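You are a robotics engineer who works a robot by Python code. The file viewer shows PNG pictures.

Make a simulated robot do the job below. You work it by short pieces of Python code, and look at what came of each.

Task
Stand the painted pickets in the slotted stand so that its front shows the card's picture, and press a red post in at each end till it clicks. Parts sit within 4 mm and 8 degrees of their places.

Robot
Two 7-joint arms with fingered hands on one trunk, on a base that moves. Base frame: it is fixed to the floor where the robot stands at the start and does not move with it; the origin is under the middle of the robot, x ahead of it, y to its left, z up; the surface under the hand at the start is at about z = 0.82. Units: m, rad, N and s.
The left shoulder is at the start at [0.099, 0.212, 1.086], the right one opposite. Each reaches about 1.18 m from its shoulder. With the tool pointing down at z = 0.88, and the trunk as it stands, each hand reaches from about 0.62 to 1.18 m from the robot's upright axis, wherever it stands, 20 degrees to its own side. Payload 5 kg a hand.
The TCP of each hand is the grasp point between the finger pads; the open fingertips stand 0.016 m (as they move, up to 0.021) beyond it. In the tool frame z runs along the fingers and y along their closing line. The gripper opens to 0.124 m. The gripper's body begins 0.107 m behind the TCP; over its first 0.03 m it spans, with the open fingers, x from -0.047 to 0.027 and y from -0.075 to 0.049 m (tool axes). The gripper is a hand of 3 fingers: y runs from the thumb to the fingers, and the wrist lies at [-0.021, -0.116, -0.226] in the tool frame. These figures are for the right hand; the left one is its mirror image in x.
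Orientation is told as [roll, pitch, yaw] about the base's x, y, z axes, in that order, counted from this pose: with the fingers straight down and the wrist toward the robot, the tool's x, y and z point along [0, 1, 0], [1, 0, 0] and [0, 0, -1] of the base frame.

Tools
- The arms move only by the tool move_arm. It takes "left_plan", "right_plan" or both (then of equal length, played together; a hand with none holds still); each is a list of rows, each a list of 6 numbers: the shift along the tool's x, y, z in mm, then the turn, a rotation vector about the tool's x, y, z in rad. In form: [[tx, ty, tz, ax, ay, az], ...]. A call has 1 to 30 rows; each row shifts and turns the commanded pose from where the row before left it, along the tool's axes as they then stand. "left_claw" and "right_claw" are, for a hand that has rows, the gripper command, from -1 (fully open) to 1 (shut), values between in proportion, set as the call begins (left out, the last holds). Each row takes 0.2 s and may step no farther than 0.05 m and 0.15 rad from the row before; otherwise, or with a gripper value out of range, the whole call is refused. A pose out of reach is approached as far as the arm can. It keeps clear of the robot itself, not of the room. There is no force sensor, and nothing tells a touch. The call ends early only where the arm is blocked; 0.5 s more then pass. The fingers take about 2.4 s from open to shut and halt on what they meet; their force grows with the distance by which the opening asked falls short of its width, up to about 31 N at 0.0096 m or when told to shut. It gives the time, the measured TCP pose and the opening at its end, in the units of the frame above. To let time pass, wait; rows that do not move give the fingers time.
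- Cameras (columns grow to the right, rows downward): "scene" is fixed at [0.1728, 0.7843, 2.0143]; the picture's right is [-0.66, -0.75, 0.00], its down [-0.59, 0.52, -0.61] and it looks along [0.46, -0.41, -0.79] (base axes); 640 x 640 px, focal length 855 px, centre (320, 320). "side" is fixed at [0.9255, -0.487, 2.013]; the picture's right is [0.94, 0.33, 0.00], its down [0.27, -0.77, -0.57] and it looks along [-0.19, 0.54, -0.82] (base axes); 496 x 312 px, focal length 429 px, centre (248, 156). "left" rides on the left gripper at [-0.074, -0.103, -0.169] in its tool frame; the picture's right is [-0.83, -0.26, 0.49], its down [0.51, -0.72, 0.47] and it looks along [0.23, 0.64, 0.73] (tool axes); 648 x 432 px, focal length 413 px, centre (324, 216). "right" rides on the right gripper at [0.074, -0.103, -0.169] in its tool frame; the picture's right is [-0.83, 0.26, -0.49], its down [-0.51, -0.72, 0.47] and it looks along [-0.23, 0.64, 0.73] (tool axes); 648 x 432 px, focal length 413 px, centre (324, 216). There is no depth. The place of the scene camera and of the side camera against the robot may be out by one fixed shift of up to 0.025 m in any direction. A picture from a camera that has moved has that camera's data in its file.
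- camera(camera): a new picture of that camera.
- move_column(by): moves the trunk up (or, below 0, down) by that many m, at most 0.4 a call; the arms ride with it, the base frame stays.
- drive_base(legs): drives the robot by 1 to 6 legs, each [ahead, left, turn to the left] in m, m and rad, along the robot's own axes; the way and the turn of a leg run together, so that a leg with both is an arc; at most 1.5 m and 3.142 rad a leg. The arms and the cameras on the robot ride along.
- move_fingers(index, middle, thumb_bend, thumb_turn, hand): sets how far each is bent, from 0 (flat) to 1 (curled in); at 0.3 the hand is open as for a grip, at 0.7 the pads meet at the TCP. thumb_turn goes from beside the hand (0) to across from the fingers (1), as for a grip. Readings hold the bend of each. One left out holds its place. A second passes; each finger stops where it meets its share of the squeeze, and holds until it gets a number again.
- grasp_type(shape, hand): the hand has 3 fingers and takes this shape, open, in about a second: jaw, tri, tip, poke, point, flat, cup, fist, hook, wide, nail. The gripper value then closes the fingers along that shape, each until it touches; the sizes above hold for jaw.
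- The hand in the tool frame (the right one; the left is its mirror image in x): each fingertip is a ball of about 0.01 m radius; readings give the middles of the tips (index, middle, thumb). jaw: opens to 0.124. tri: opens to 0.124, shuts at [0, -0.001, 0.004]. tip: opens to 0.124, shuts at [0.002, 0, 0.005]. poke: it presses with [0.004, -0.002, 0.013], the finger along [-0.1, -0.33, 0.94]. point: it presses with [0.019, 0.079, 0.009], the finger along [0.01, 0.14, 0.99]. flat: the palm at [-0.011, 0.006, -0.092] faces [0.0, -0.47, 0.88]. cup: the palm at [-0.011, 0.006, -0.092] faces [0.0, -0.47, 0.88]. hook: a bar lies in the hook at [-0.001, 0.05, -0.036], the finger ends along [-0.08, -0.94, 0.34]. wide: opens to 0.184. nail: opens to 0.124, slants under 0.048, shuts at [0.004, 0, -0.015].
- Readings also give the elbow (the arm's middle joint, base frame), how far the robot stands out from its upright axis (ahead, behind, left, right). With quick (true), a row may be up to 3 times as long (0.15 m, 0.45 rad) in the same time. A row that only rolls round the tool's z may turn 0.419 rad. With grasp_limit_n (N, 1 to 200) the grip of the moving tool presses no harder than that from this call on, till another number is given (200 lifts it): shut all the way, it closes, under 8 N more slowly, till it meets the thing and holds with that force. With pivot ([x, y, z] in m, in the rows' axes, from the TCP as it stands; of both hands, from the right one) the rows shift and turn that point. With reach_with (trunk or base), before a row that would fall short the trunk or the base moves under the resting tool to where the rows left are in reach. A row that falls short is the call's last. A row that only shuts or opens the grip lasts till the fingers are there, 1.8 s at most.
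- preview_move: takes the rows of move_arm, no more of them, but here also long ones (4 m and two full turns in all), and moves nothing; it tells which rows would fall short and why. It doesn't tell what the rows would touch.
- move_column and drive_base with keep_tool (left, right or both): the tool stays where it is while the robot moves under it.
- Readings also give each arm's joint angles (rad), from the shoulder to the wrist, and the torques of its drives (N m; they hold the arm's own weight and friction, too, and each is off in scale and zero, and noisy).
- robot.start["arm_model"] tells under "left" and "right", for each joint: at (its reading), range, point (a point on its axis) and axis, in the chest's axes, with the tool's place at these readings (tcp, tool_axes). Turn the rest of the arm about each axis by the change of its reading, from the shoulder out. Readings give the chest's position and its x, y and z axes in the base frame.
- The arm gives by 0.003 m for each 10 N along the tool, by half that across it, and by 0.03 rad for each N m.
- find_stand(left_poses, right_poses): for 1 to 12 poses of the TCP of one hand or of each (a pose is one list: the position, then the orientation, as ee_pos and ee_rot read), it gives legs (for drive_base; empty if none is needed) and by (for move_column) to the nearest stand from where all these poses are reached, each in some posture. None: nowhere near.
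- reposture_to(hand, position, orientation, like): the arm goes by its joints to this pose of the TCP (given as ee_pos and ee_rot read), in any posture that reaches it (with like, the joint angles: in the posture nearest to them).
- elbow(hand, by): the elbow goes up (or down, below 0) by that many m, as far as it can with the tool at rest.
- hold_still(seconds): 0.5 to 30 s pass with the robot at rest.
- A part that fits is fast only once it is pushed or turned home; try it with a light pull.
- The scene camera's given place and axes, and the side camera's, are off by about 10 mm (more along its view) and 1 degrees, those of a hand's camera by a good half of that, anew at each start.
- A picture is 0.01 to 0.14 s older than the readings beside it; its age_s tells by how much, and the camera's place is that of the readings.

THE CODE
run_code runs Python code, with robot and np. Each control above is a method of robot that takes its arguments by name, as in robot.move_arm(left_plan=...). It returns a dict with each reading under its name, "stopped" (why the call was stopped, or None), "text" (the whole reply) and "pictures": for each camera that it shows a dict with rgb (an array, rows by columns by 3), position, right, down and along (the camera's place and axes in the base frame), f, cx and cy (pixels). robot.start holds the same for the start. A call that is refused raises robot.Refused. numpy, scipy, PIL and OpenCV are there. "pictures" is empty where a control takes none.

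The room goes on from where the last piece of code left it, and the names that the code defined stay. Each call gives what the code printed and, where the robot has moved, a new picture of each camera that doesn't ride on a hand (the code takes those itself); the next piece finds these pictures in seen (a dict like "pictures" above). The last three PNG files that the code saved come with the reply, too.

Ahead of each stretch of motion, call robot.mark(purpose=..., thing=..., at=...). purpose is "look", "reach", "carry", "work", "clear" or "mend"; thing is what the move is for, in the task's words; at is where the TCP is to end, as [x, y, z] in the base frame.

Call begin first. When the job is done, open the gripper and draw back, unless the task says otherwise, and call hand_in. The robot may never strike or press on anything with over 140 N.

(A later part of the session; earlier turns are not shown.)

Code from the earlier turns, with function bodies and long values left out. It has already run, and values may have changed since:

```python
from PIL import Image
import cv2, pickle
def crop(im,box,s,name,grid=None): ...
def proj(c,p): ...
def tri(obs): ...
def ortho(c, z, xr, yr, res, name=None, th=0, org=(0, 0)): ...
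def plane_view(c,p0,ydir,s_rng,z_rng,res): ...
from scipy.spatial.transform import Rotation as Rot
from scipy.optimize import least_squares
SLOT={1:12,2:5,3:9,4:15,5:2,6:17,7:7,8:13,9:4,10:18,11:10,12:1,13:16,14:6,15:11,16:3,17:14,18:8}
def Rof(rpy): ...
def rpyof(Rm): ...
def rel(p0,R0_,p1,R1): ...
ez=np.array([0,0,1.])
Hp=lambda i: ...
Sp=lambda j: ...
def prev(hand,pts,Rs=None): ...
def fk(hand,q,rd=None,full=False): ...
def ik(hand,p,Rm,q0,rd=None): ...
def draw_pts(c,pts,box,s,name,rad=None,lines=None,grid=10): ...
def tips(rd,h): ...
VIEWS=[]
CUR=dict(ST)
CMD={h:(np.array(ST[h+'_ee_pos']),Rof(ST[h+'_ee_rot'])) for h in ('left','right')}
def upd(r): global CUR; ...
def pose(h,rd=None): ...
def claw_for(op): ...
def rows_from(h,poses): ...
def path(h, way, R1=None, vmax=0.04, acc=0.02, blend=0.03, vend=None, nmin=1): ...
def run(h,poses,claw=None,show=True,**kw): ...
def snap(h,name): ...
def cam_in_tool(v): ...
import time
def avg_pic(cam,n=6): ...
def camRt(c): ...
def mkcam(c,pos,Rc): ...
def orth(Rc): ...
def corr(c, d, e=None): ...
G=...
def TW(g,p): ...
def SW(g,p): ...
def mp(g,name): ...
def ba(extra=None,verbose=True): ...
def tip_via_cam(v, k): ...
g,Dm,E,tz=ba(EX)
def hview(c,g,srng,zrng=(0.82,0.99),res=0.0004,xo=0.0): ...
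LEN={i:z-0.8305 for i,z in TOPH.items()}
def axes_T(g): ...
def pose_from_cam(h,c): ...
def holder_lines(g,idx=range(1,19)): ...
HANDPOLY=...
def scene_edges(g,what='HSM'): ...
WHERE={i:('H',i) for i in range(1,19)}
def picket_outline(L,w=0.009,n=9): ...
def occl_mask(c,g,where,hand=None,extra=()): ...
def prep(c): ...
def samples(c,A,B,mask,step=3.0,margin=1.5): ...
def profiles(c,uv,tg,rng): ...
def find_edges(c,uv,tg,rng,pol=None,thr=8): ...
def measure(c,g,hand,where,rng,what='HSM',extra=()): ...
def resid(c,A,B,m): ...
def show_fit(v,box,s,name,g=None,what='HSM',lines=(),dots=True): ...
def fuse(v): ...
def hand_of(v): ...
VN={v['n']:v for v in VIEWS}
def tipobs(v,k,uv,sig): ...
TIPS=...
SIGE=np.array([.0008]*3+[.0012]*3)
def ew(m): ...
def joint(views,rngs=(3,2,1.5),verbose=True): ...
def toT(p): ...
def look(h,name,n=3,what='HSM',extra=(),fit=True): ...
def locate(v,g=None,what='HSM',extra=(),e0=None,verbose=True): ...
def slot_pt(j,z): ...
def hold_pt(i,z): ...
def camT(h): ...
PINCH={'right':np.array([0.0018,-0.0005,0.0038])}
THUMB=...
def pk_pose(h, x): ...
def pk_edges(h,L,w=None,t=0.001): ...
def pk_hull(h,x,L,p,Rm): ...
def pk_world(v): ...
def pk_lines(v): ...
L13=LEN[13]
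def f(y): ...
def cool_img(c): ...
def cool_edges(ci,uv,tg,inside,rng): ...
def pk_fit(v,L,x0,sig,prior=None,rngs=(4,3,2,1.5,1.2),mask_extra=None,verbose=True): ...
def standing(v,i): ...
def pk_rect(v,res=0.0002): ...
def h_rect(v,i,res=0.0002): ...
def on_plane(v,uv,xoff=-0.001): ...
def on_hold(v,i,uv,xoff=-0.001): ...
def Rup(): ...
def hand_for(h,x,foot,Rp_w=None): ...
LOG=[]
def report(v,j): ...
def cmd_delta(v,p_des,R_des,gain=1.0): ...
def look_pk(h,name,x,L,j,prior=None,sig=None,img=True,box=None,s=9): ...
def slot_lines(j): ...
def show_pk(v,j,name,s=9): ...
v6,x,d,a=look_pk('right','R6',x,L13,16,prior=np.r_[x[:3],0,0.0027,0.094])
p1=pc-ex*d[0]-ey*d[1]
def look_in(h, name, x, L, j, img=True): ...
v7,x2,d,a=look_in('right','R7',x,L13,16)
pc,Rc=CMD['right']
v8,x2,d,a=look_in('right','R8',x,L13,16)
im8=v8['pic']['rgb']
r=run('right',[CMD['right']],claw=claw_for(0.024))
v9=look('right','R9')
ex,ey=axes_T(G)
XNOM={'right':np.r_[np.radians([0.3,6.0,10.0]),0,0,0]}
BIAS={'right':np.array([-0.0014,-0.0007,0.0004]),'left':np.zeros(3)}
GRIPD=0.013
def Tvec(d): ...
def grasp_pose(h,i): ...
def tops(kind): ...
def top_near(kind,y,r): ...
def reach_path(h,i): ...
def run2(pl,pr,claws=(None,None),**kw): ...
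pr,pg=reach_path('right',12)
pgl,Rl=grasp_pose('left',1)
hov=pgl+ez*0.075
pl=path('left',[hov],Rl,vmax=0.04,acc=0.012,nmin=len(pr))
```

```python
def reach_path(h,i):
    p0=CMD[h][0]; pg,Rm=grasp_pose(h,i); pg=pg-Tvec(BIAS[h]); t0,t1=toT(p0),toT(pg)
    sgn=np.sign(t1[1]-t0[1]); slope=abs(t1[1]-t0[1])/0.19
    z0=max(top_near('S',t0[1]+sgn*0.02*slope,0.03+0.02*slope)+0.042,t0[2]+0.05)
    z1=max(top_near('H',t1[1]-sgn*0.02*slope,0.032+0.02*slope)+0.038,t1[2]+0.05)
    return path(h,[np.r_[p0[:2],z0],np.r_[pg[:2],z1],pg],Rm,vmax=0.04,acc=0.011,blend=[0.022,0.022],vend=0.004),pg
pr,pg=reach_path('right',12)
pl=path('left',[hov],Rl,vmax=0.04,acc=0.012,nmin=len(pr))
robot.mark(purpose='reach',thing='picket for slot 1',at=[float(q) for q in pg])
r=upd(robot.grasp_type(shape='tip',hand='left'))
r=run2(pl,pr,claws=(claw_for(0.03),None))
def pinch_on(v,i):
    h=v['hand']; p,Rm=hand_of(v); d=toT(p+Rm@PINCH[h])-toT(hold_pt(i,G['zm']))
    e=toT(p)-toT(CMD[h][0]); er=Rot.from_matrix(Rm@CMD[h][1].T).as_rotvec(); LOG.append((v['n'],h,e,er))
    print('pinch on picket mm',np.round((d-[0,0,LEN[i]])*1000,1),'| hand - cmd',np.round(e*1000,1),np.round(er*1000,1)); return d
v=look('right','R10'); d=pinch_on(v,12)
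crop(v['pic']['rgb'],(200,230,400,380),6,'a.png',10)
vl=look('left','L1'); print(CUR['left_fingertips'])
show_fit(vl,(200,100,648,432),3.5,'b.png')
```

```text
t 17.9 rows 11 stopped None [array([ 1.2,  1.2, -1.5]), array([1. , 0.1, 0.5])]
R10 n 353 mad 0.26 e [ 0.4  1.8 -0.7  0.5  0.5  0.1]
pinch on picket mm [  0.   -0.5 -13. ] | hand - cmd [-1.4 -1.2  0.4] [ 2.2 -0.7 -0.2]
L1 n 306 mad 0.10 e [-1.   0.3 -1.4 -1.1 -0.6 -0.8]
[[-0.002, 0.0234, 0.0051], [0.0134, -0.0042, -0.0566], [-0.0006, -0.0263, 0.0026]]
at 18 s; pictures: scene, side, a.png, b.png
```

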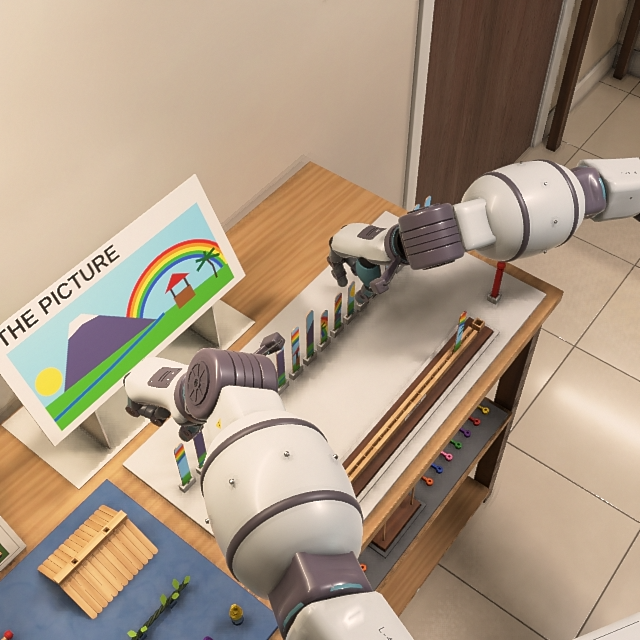

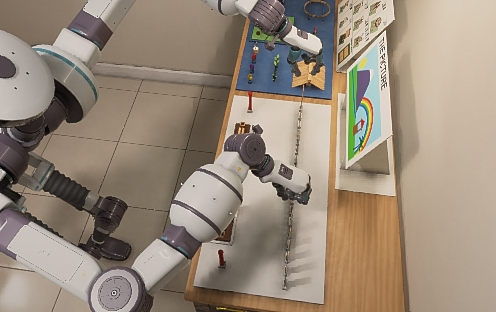

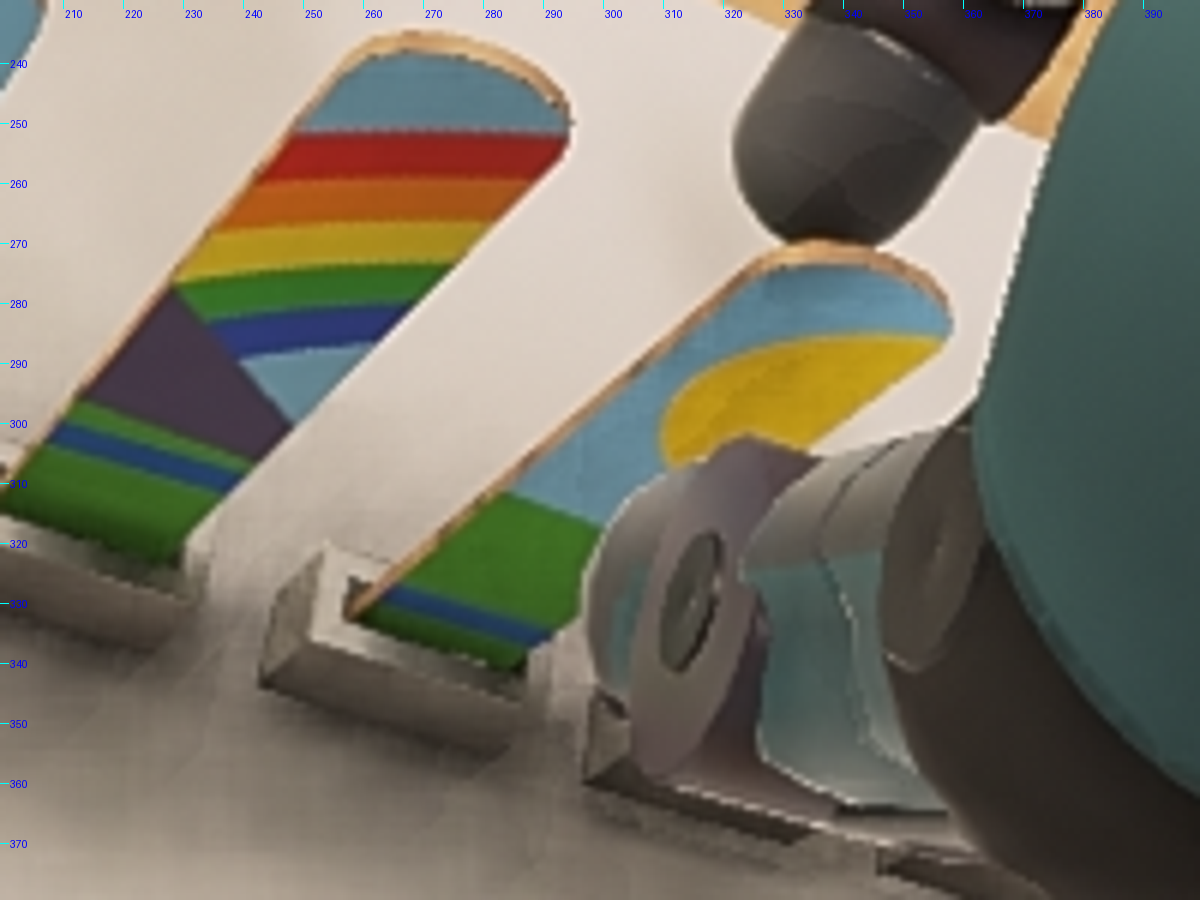

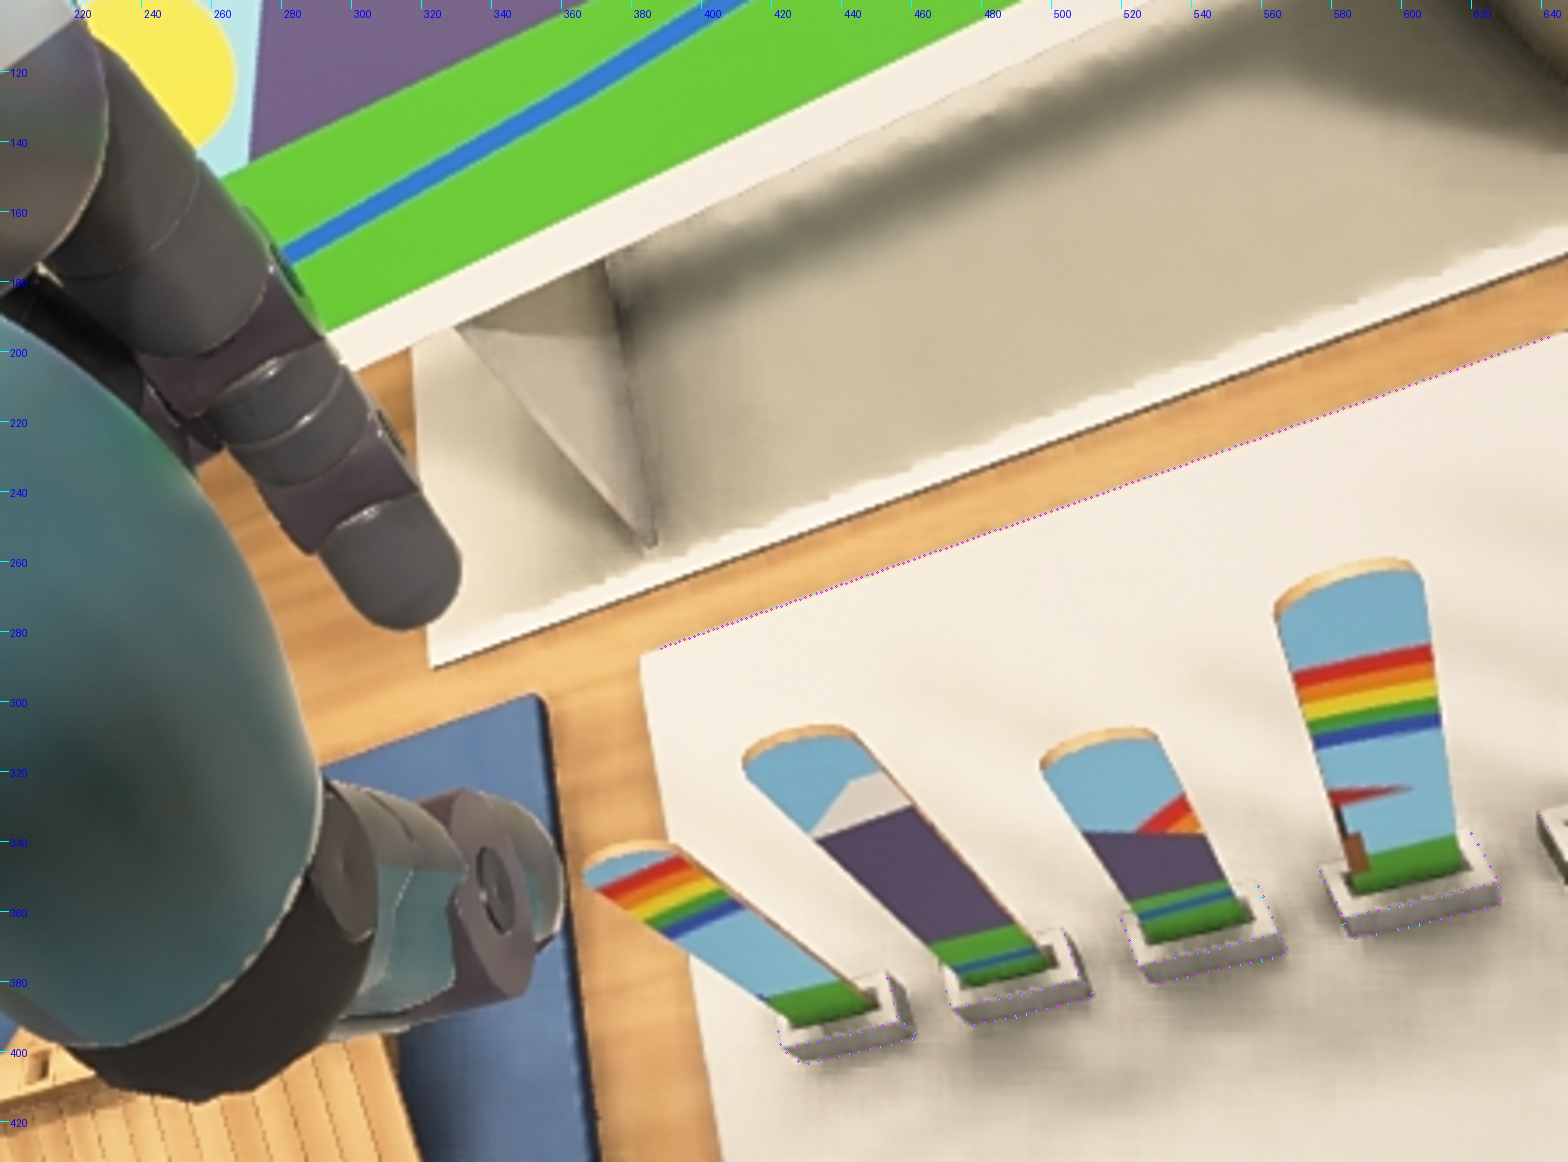

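```python
GR={}
def close_on(h,i,name):
    r=run(h,[CMD[h]],claw=1.0,grasp_limit_n=12,show=False); print('opening',r[h+'_opening'],r[h+'_fingertips'])
    w=dict(WHERE); v=look(h,name); d=pinch_on(v,i)
    x=XNOM[h].copy(); x[4]=d[1]; x[5]=d[2]+0.0006
    GR[h]=dict(i=i,j=SLOT[i],x=x,prior=x.copy(),L=LEN[i]); return v
def carry_path(h,dx=0.0,dz=0.008):
    g=GR[h]; p0=CMD[h][0]
    p1,Rm=hand_for(h,g['x'],slot_pt(g['j'],G['zr']+dz)+ex*dx); p1=p1-Tvec(BIAS[h])
    up=max(0.045,p1[2]-p0[2]+0.006)
    a=p0+ez*up; b=a-ex*0.055; way=[a,b]; bl=[0.022,0.035]
    return way,bl,p1,Rm
def carry_direct(h):
    g=GR[h]; way,bl,p1,Rm=carry_path(h)
    pe,_=hand_for(h,g['x'],slot_pt(g['j'],G['zr']-0.016))
    robot.mark(purpose='carry',thing='picket for slot %d'%g['j'],at=[float(q) for q in pe])
    c=p1+ex*0.035+ez*0.008
    pts=path(h,way+[c,p1],Rm,vmax=0.04,acc=0.011,blend=bl+[0.03],vend=0.004)
    r=run(h,pts); WHERE[g['i']]=('hand',0); return r
def see(h,name,img=True):
    g=GR[h]; v,x,d,a=look_pk(h,name,g['x'],g['L'],g['j'],prior=g['prior'],img=img); g['x']=x; g['v']=v; g['d']=d; g['a']=a; return v
vg=close_on('right',12,'R11')
show_fit(vg,(0,100,400,400),4,'b.png')
way,bl,p1,Rm=carry_path('right')
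print(robot.preview_move(right_plan=rows_from('right',path('right',way+[p1],Rm,blend=bl)))['text'])
```

```text
opening 0.0 [[0.0044, 0.0055, 0.0052], [-0.013, -0.0052, -0.0601], [-0.0001, -0.0107, 0.0029]]
R11 n 345 mad 0.26 e [ 0.5  1.9 -1.   0.7  0.3 -0. ]
pinch on picket mm [ -0.2  -0.6 -13.2] | hand - cmd [-1.6 -1.3  0.2] [ 2.2 -0.7 -0. ]
every row is in reach
right fingertips at the last pose, as now bent (base frame): [[0.612, 0.377, 0.947], [0.595, 0.36, 1.01], [0.595, 0.373, 0.947]]
at 20 s; pictures: scene, side, b.png
```

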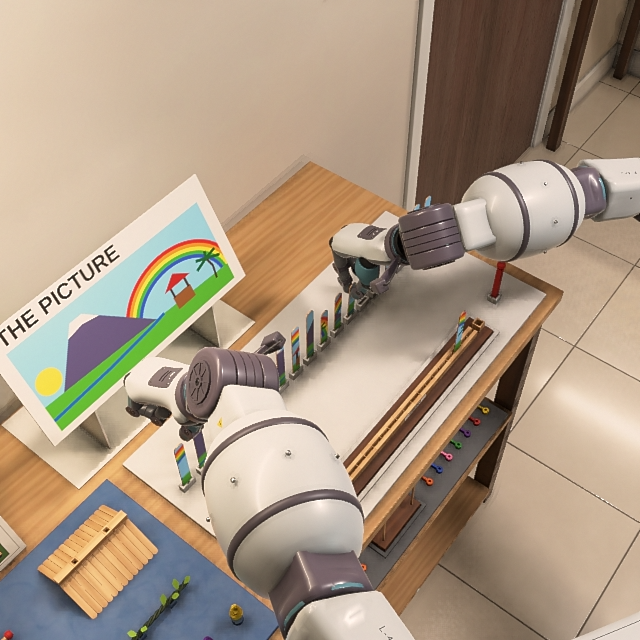

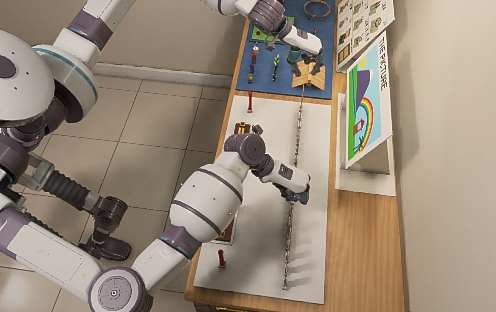

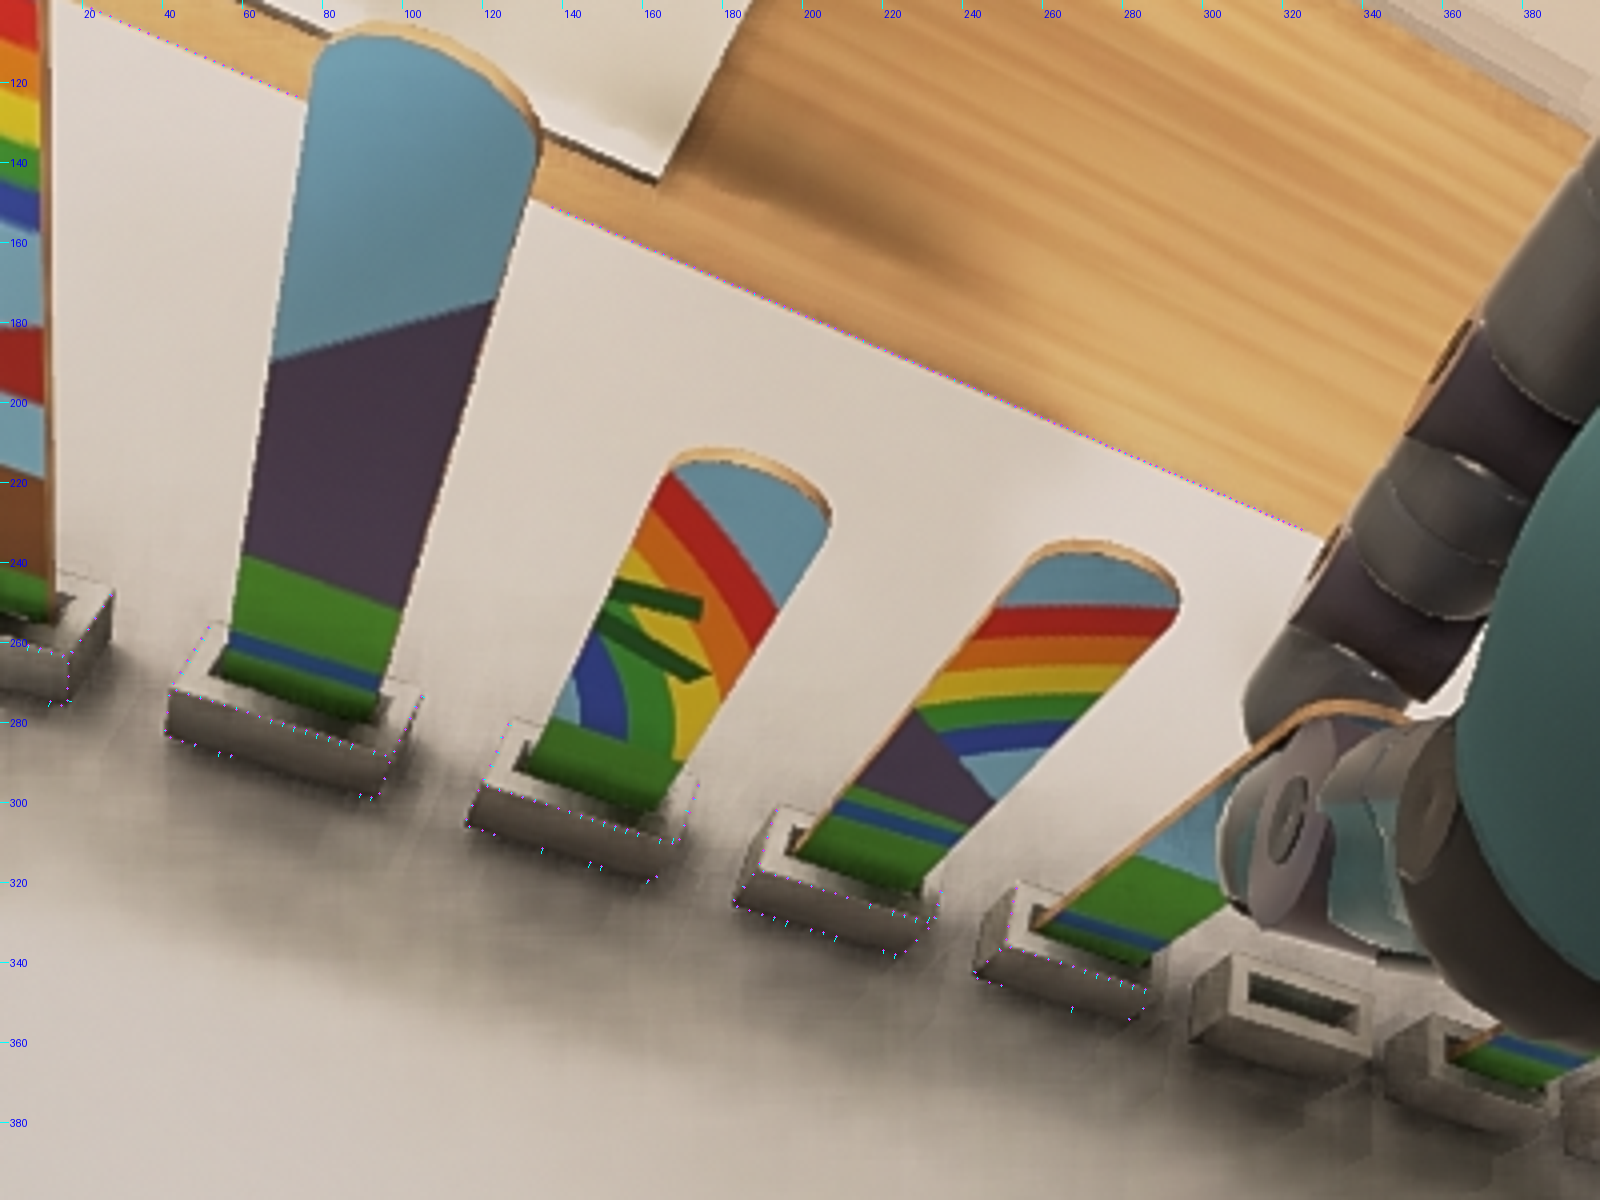

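```python
TIPREF={'right':np.array([0.0018,-0.0005,0.0038]),'left':np.array([-0.0018,-0.0005,0.0038])}
SIGP=np.array([.2,.2,.2,.0005,.002,.0002])
def tip_prior(h):
    t=np.array(CUR[h+'_fingertips']); mid=(t[0]+t[2])/2
    return -(mid-TIPREF[h])[1]
def pk_search(v,L,x0):
    # coarse search: where does the painted foot lie?
    h=v['hand']; c=camT(h); c['rgb']=v['pic']['rgb']; ci=np.clip(cool_img(c),-15,25); best=None
    mask=np.zeros((432,648),np.uint8); cv2.fillPoly(mask,[THUMB[h].astype(np.int32)],1)
    zs=np.linspace(0.003,0.05,16); us=np.linspace(-.007,.007,5)
    Pin=np.array([(-.001,s*.0075,z) for s in (1,-1) for z in zs]+[(-.001,u,.003) for u in us]*4)
    Pout=np.array([(-.001,s*.0101,z) for s in (1,-1) for z in zs]+[(-.001,u,-.003) for u in us]*4)
    for ro in np.radians(np.arange(-4,4.1,0.5)):
        for ti in np.radians(np.arange(-5,5.1,0.5)):
            for ya in np.radians((-6,0,6)):
                x=x0.copy(); x[:3]+=[ro,ti,ya]; o,Rp=pk_pose(h,x)
                a=np.round(proj(c,o+Pin@Rp.T)).astype(int); b=np.round(proj(c,o+Pout@Rp.T)).astype(int)
                sc=((ci[a[:,1],a[:,0]]-np.maximum(ci[b[:,1],b[:,0]],0))*(1-mask[b[:,1],b[:,0]])).sum()
                if best is None or sc>best[0]: best=(sc,x)
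    return best[1]
def see(h,name,img=True,search=False):
    g=GR[h]; v=look(h,name,fit=False); g['prior'][3]=tip_prior(h); x=g['x'].copy()
    if search: x[3]=g['prior'][3]; x=pk_search(v,g['L'],x)
    x=pk_fit(v,g['L'],x,SIGP,prior=np.r_[x[:3],g['prior'][3:]],rngs=(3,2,1.5,1.2))
    v['extra']=[pk_hull(h,x,g['L'],v['p0'],v['R0'])]; locate(v,extra=v['extra'])
    d,a=report(v,g['j'])
    if img: show_pk(v,g['j'],'a.png')
    g['x']=x; g['v']=v; g['d']=d; g['a']=a; return v
r=carry_direct('right'); print(r['right_fingertips'])
v=see('right','R12',search=True)
show_fit(v,(100,100,648,432),3,'b.png')
```

```text
right t 23.1 rows 14 stopped None pos [0.6043 0.3722 0.9502] err mm [-1.7 -1.2 -1.1] rot err [ 0.0011 -0.0003  0.0007] open 0.0
[[0.0044, 0.0055, 0.0052], [-0.0133, -0.0039, -0.0708], [-0.0001, -0.0107, 0.0029]]
picket: turn deg [ 1.44  5.54 10.74] pinch mm [ 2.22  0.85 82.53] {'far_f': (41, 0.06), 'foot': (11, 0.02), 'near_f': (66, 0.04)} mad 0.13
R12 n 526 mad 0.14 e [-0.7  0.3 -0.2  0.6  3.7 -0. ]
foot - slot mm [-1.97 -0.25  7.21] lean deg [ 0.93 -0.72  0.71] | hand - cmd mm [-2.2 -0.8 -0.4] [-1.5 -3.4 -1.6]
at 23 s; pictures: scene, side, a.png, b.png
```

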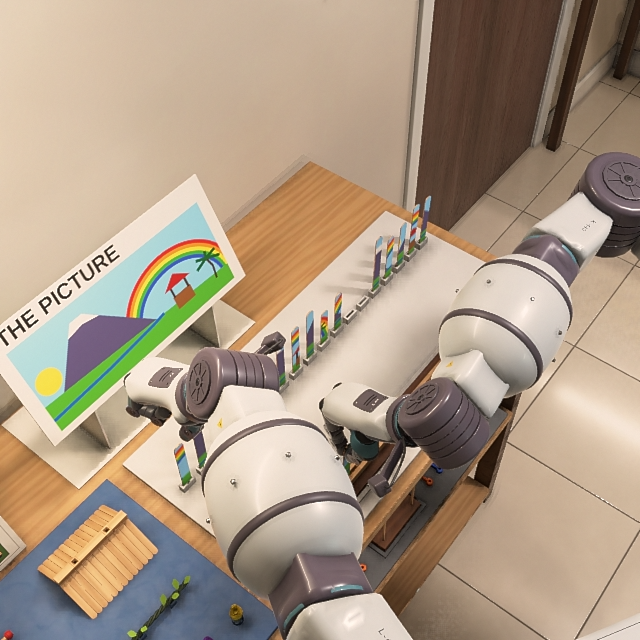

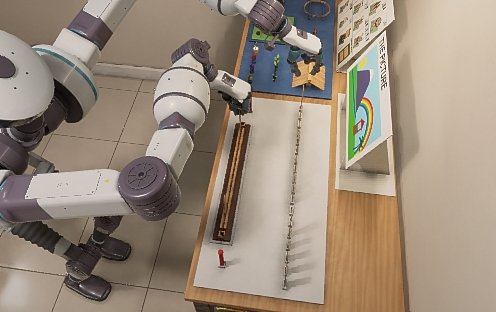

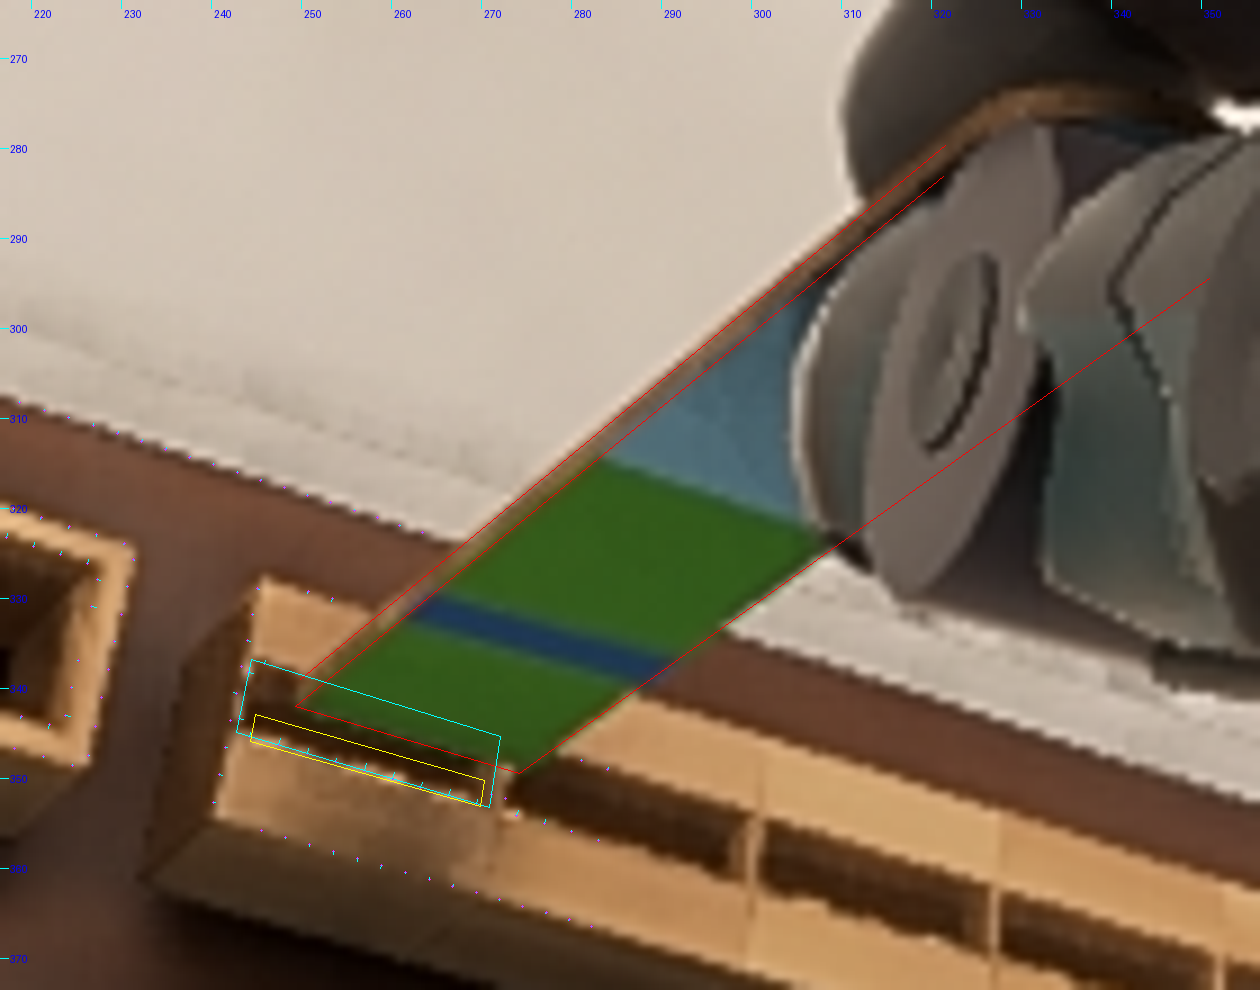

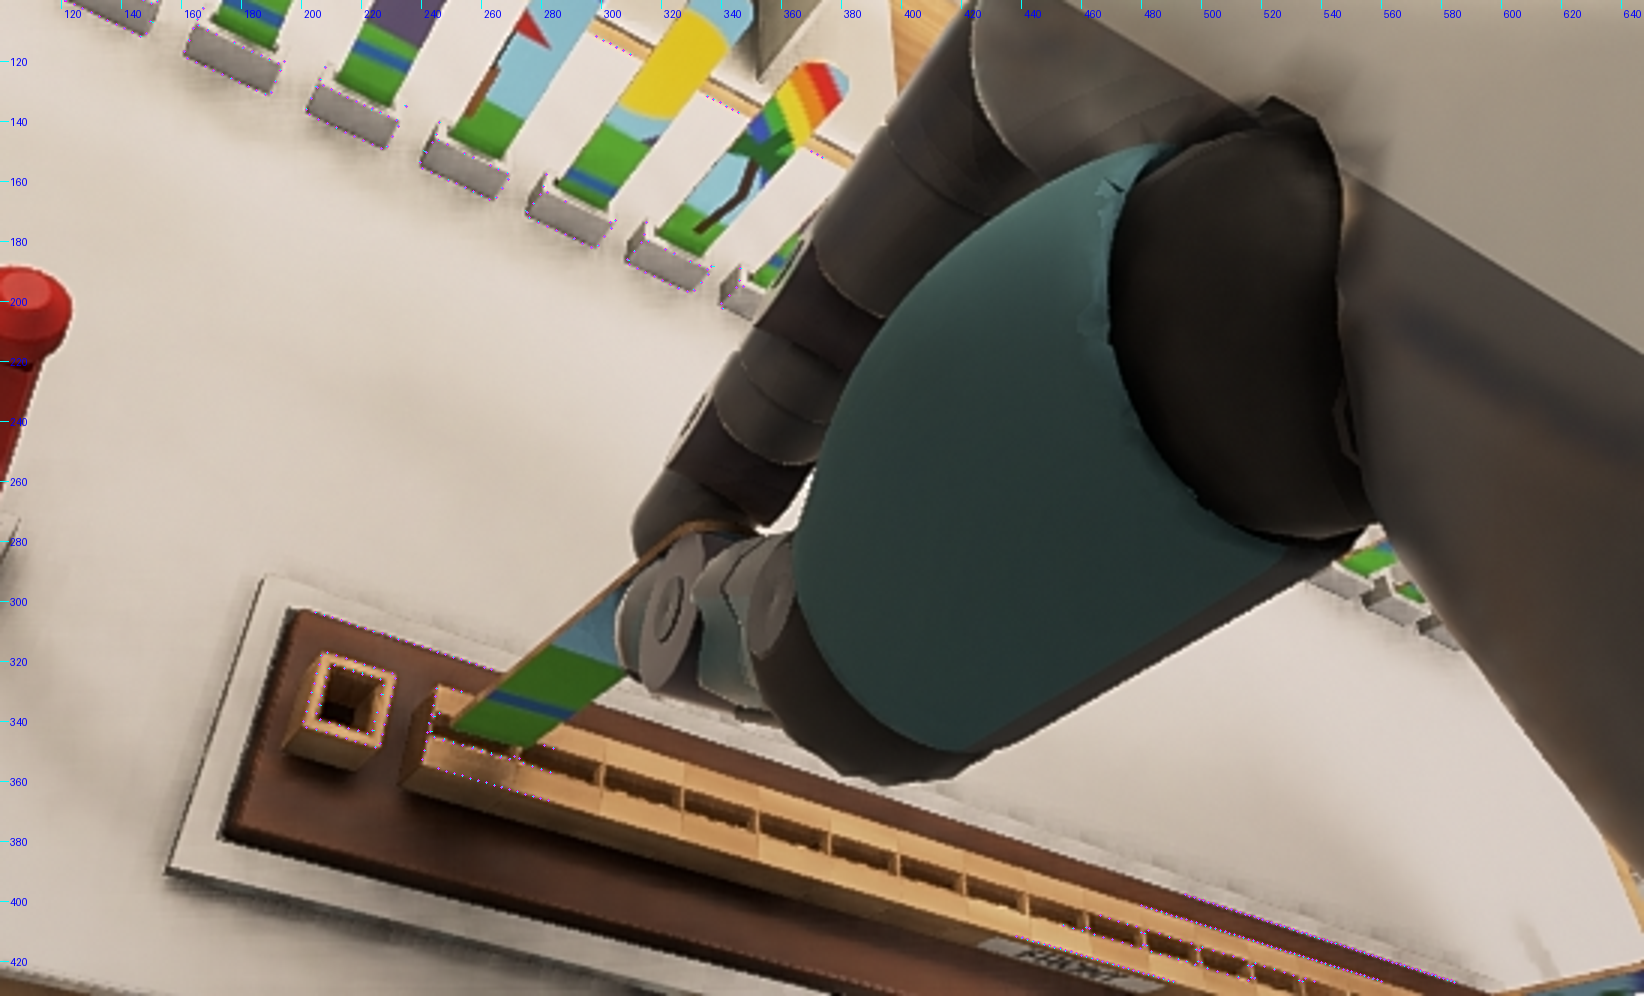

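```python
HP_closed=np.array([(445,50),(420,90),(307,268),(301,300),(302,326),(320,337),(358,349),(388,366),(422,363),(550,284),(598,347),(648,410),(648,50)],float)
HP_open=np.array([(445,50),(420,90),(317,243),(318,272),(330,298),(292,318),(290,352),(303,368),(350,384),(400,398),(432,393),(553,290),(598,347),(648,410),(648,50)],float)
HANDPOLY['right_c']=HP_closed; HANDPOLY['right_o']=HP_open
for k in 'co': HANDPOLY['left_'+k]=np.array([(651-x,y+12) for x,y in HANDPOLY['right_'+k]])
def hkey(v):
    op=v['rd'][v['hand']+'_opening']
    return v['hand']+('_c' if op<0.006 else '_o' if op<0.033 else '')
def locate(v,g=None,what='HSM',extra=(),e0=None,verbose=True):
    g=g or G; h=v['hand']; e=np.zeros(6) if e0 is None else e0.copy(); A,B,T=scene_edges(g,what)
    for rng in (4,3,2,1.5,1.5):
        m=measure(corr(v['pic'],Dm[h],e),g,hkey(v),v['where'],rng,what,extra); w=ew(m)
        f=lambda x: np.r_[resid(corr(v['pic'],Dm[h],x),A,B,m)*w/0.8,x/SIGE]
        e=least_squares(f,e,loss='soft_l1',f_scale=1,x_scale=0.001).x
    v['e']=e; v['m']=m; v['cam']=corr(v['pic'],Dm[h],e); r=resid(v['cam'],A,B,m)
    if verbose: print(v['n'],'n',len(r),'mad %.2f'%np.median(np.abs(r)),'e',np.round(e*1000,1))
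    return v['cam']
import inspect
_measure=measure
def joint_views(names,rngs=(2,1.5),verbose=True):
    vs=[VN[n] for n in names]
    global measure
    key={id(v['where']):hkey(v) for v in vs}
    measure=lambda c,g,hand,where,rng,what='HSM',extra=(): _measure(c,g,key.get(id(where),hand),where,rng,what,extra)
    try: joint(vs,rngs,verbose)
    finally: measure=_measure
CAL=['R0','L0','R2','R3','R4','R5','R6','R9','R11','L1','R12']
TIPS.append(tipobs(VN['L1'],0,(313.8,262.5),1.2))
t=time.time(); joint_views(CAL); print(time.time()-t); ex,ey=axes_T(G)
def refit(h,gname):
    g=GR[h]; d=pinch_on(VN[gname],g['i']); g['prior'][4:]=d[1],d[2]+0.0006; v=g['v']
    g['x']=pk_fit(v,g['L'],g['x'],SIGP,prior=np.r_[g['x'][:3],g['prior'][3:]],rngs=(2,1.5,1.2)); g['d'],g['a']=report(v,g['j'])
refit('right','R11')
```

```text
L0 points rms 0.48
S points rms 0.56
R0 points rms 0.39
R2 points rms 0.47
D points rms 0.21
R0 edges 506 mad 0.16 e [ 0.6  0.4 -0.2 -0.8  0.8  0.9]
L0 edges 456 mad 0.20 e [-0.  -2.6  0.3  0.4  0.   0.3]
R2 edges 362 mad 0.16 e [-1.  -0.3  0.4 -0.2 -0.6 -0.8]
R3 edges 432 mad 0.13 e [-1.1 -0.1  0.7 -0.2 -0.2 -0.2]
R4 edges 466 mad 0.15 e [-0.1  0.1  0.4 -0.3 -0.1 -0.5]
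R5 edges 977 mad 0.18 e [ 1.  -0.3  0.2  1.1  0.7  1.8]
R6 edges 998 mad 0.15 e [-0.1  0.4 -0.3  0.2 -1.3  0. ]
R9 edges 842 mad 0.17 e [ 0.3 -0.1  0.1  0.1 -0.9 -0.1]
R11 edges 469 mad 0.25 e [ 0.2  1.8 -0.8  0.5  0.3  0.1]
L1 edges 307 mad 0.09 e [-0.5 -0.2 -0.1  0.  -0.4 -0.3]
R12 edges 924 mad 0.12 e [ 0.1 -0.2 -0.4 -0.4  1.2 -0.3]
tip R0 [-1.8 -0.4]
tip R0 [ 0.3 -0.1]
tip R2 [0.1 0.1]
tip R3 [ 0.4 -0.2]
tip L0 [ 1.9 -0.3]
tip L0 [-0.2  1.6]
tip L1 [-0.2  0.7]
{'X0': 0.8311, 'Y0': 0.2338, 'th': 0.1849, 'zm': 0.8302, 'hp': 0.0379, 'hl': 0.0132, 'hd': 0.0052, 'hh': 0.0134, 'mx0': -0.2491, 'mx1': 0.1089, 'my0': -0.3579, 'my1': 0.3575, 'sx': -0.1944, 'sy': -0.0, 'sth': -0.0002, 'sp': 0.0209, 'rw': 0.009, 'zr': 0.8573, 'so': 0.2064, 'sh': 0.0083, 'zs': 0.8573, 'bx': 0.0257, 'by': 0.2194, 'zb': 0.8395, 'wx': 0.0337, 'wy': 0.2278, 'sw': 0.0027, 'dv': 0.0006, 'si': 0.0062}
{'left': array([  0.6,   0.1,   5. ,  -8.7, -11.1,  -5.4]), 'right': array([ 1.4,  8.7,  2.9,  3.1, -7.4, -1.9]), 'scene': array([  1.2,   7.4, -19.2,  10.5, -11.8,   6.5]), 'side': array([-1.2, -4.9, 16.6, -0.4,  7.1, 14.8])} 0.0004022360656790487
14.263441562652588
pinch on picket mm [ -0.6  -0.3 -12.6] | hand - cmd [ 192.9 -273.6  -35.1] [ 2.3 -0.6 -0.1]
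picket: turn deg [ 1.23  5.16 10.73] pinch mm [ 2.2   0.88 83.05] {'far_f': (42, 0.01), 'foot': (11, 0.04), 'near_f': (67, 0.03)} mad 0.12
foot - slot mm [-2.03 -0.1   7.36] lean deg [ 0.78 -0.97  0.78] | hand - cmd mm [-2.1 -0.8  0.1] [-0.3 -1.2 -0.6]
at 23 s; pictures: none, as the robot has not moved
```

```python
def aim(h,dz,dx=0.0,dy=0.0,level=True):
    g=GR[h]; v=g['v']; o,Rp=pk_world(v)
    p_des,R_des=hand_for(h,g['x'],slot_pt(g['j'],G['zr']+dz)+ex*dx+ey*dy,None if level else Rp)
    return cmd_delta(v,p_des,R_des)
def enter(h,name,depth=0.005):
    g=GR[h]; level=np.abs(g['a'][:2]).max()>1.5 or abs(g['a'][2])>2.0
    z=g['d'][2]; p1,R1=aim(h,max(0.003,z-0.003),level=level); p2=p1-ez*(max(0.003,z-0.003)+depth)
    pts=[(p1,R1),(p1*0.6+p2*0.4,R1),(p2,R1)]
    if np.hypot(*g['d'][:2])>0.003 or level: pts=[(p1,R1)]+pts
    run(h,pts,show=False)
    v,x2,d,a=look_in(h,name,g['x'],g['L'],g['j']); g['v']=v; g['d']=d; g['a']=a; g['x2']=x2
    print('change in the hand deg',np.degrees(x2[:3]-g['x'][:3]).round(2)); return v
v=enter('right','R13')
```

```text
R13 n 898 mad 0.13 e [ 1.6 -0.1 -1.2 -0.7  1.3 -0.5]
picket: turn deg [ 1.57  5.46 10.61] pinch mm [ 2.22  1.05 83.05] {'far_f': (36, 0.03), 'near_f': (61, 0.04)} mad 0.14
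foot - slot mm [ 0.33 -0.47 -4.08] lean deg [ 1.15 -0.67  0.68] | hand - cmd mm [-1.3 -1.6  1. ] [-0.5 -0.6 -0.5]
change in the hand deg [ 0.34  0.29 -0.12]
at 24 s; pictures: scene, side, a.png
```

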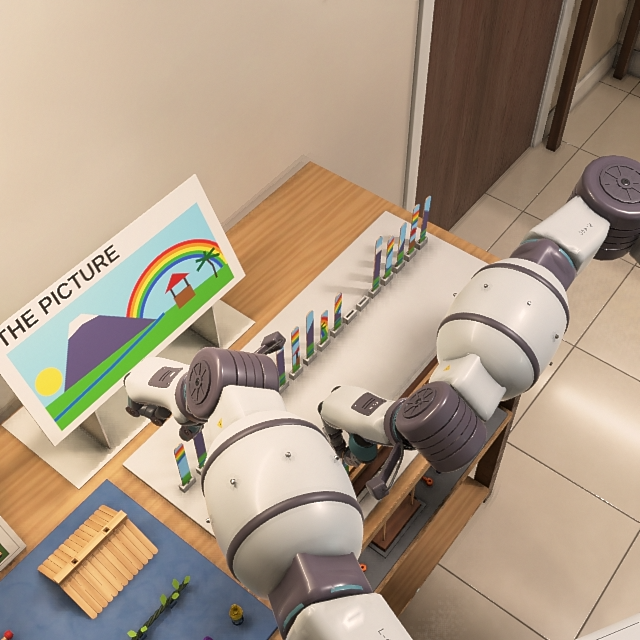

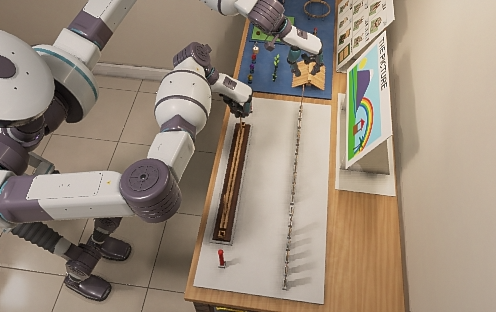

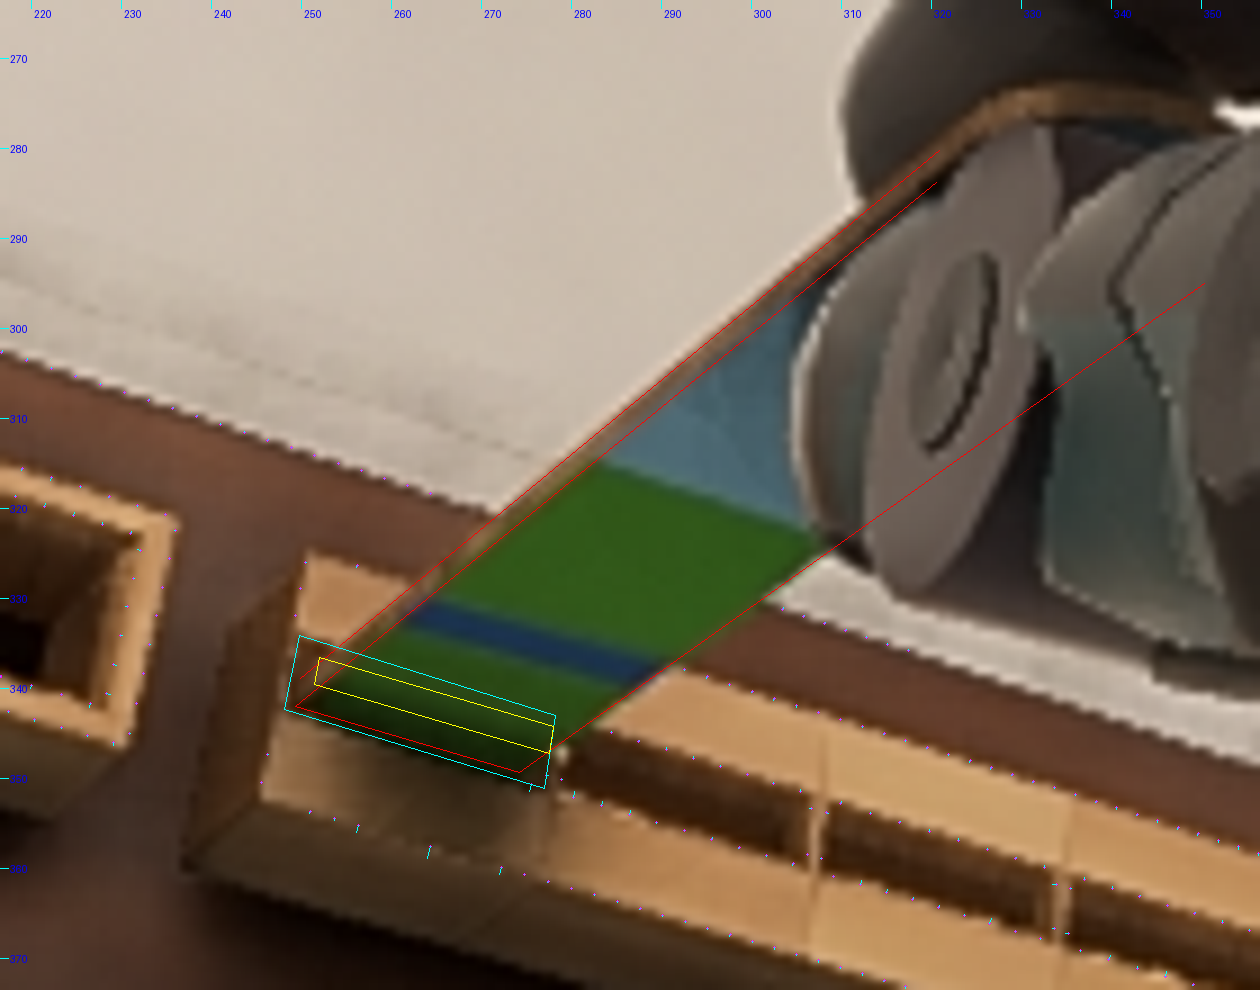

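```python
def finish(h,name,depth=0.016):
    g=GR[h]; pc,Rc=CMD[h]; dz=g['d'][2]+depth; lat=-0.5*(ex*g['d'][0]+ey*g['d'][1])
    run(h,[(pc+lat-ez*dz*0.6,Rc),(pc+lat-ez*dz,Rc)],show=False)
    va=look(h,name+'a',fit=False)
    robot.mark(purpose='clear',thing='picket in slot %d'%g['j'],at=[float(q) for q in CMD[h][0]])
    run(h,[CMD[h]],claw=claw_for(0.024),show=False); WHERE[g['i']]=('S',g['j'])
    vb=look(h,name+'b')
    box=(225,250,375,375) if h=='right' else (275,260,425,385)
    ims=[np.array(Image.fromarray(v['pic']['rgb']).crop(box).resize((750,625),Image.BICUBIC)) for v in (g['v'],va,vb)]
    Image.fromarray(np.hstack(ims)).save('b.png'); return vb
def reach(h,i,name):
    pts,pg=reach_path(h,i)
    robot.mark(purpose='reach',thing='picket for slot %d'%SLOT[i],at=[float(q) for q in pg])
    r=run(h,pts,show=False); v=look(h,name); d=pinch_on(v,i)
    crop(v['pic']['rgb'],(200,230,400,380) if h=='right' else (250,240,450,390),5,'c.png',10); return v,d
vb=finish('right','R14')
PINCH_AIM={'right':0.001,'left':0.0}
def grasp_pose(h,i):
    x=XNOM[h].copy(); x[5]=LEN[i]-GRIPD; x[3]=PINCH_AIM[h]
    return hand_for(h,x,hold_pt(i,G['zm']))
BIAS['right']=np.array([-0.0017,-0.001,0.0004])
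v,d=reach('right',16,'R15')
```

```text
R14b n 668 mad 0.12 e [-0.   0.9  0.4 -0.9  0.7  0.3]
R15 n 345 mad 0.16 e [-0.5  0.5  1.4  0.3  0.2  0.6]
pinch on picket mm [  2.5   0.2 -13.6] | hand - cmd [-0.2 -0.8 -0.2] [ 0.8 -0.1  1.5]
at 31 s; pictures: scene, side, c.png
```

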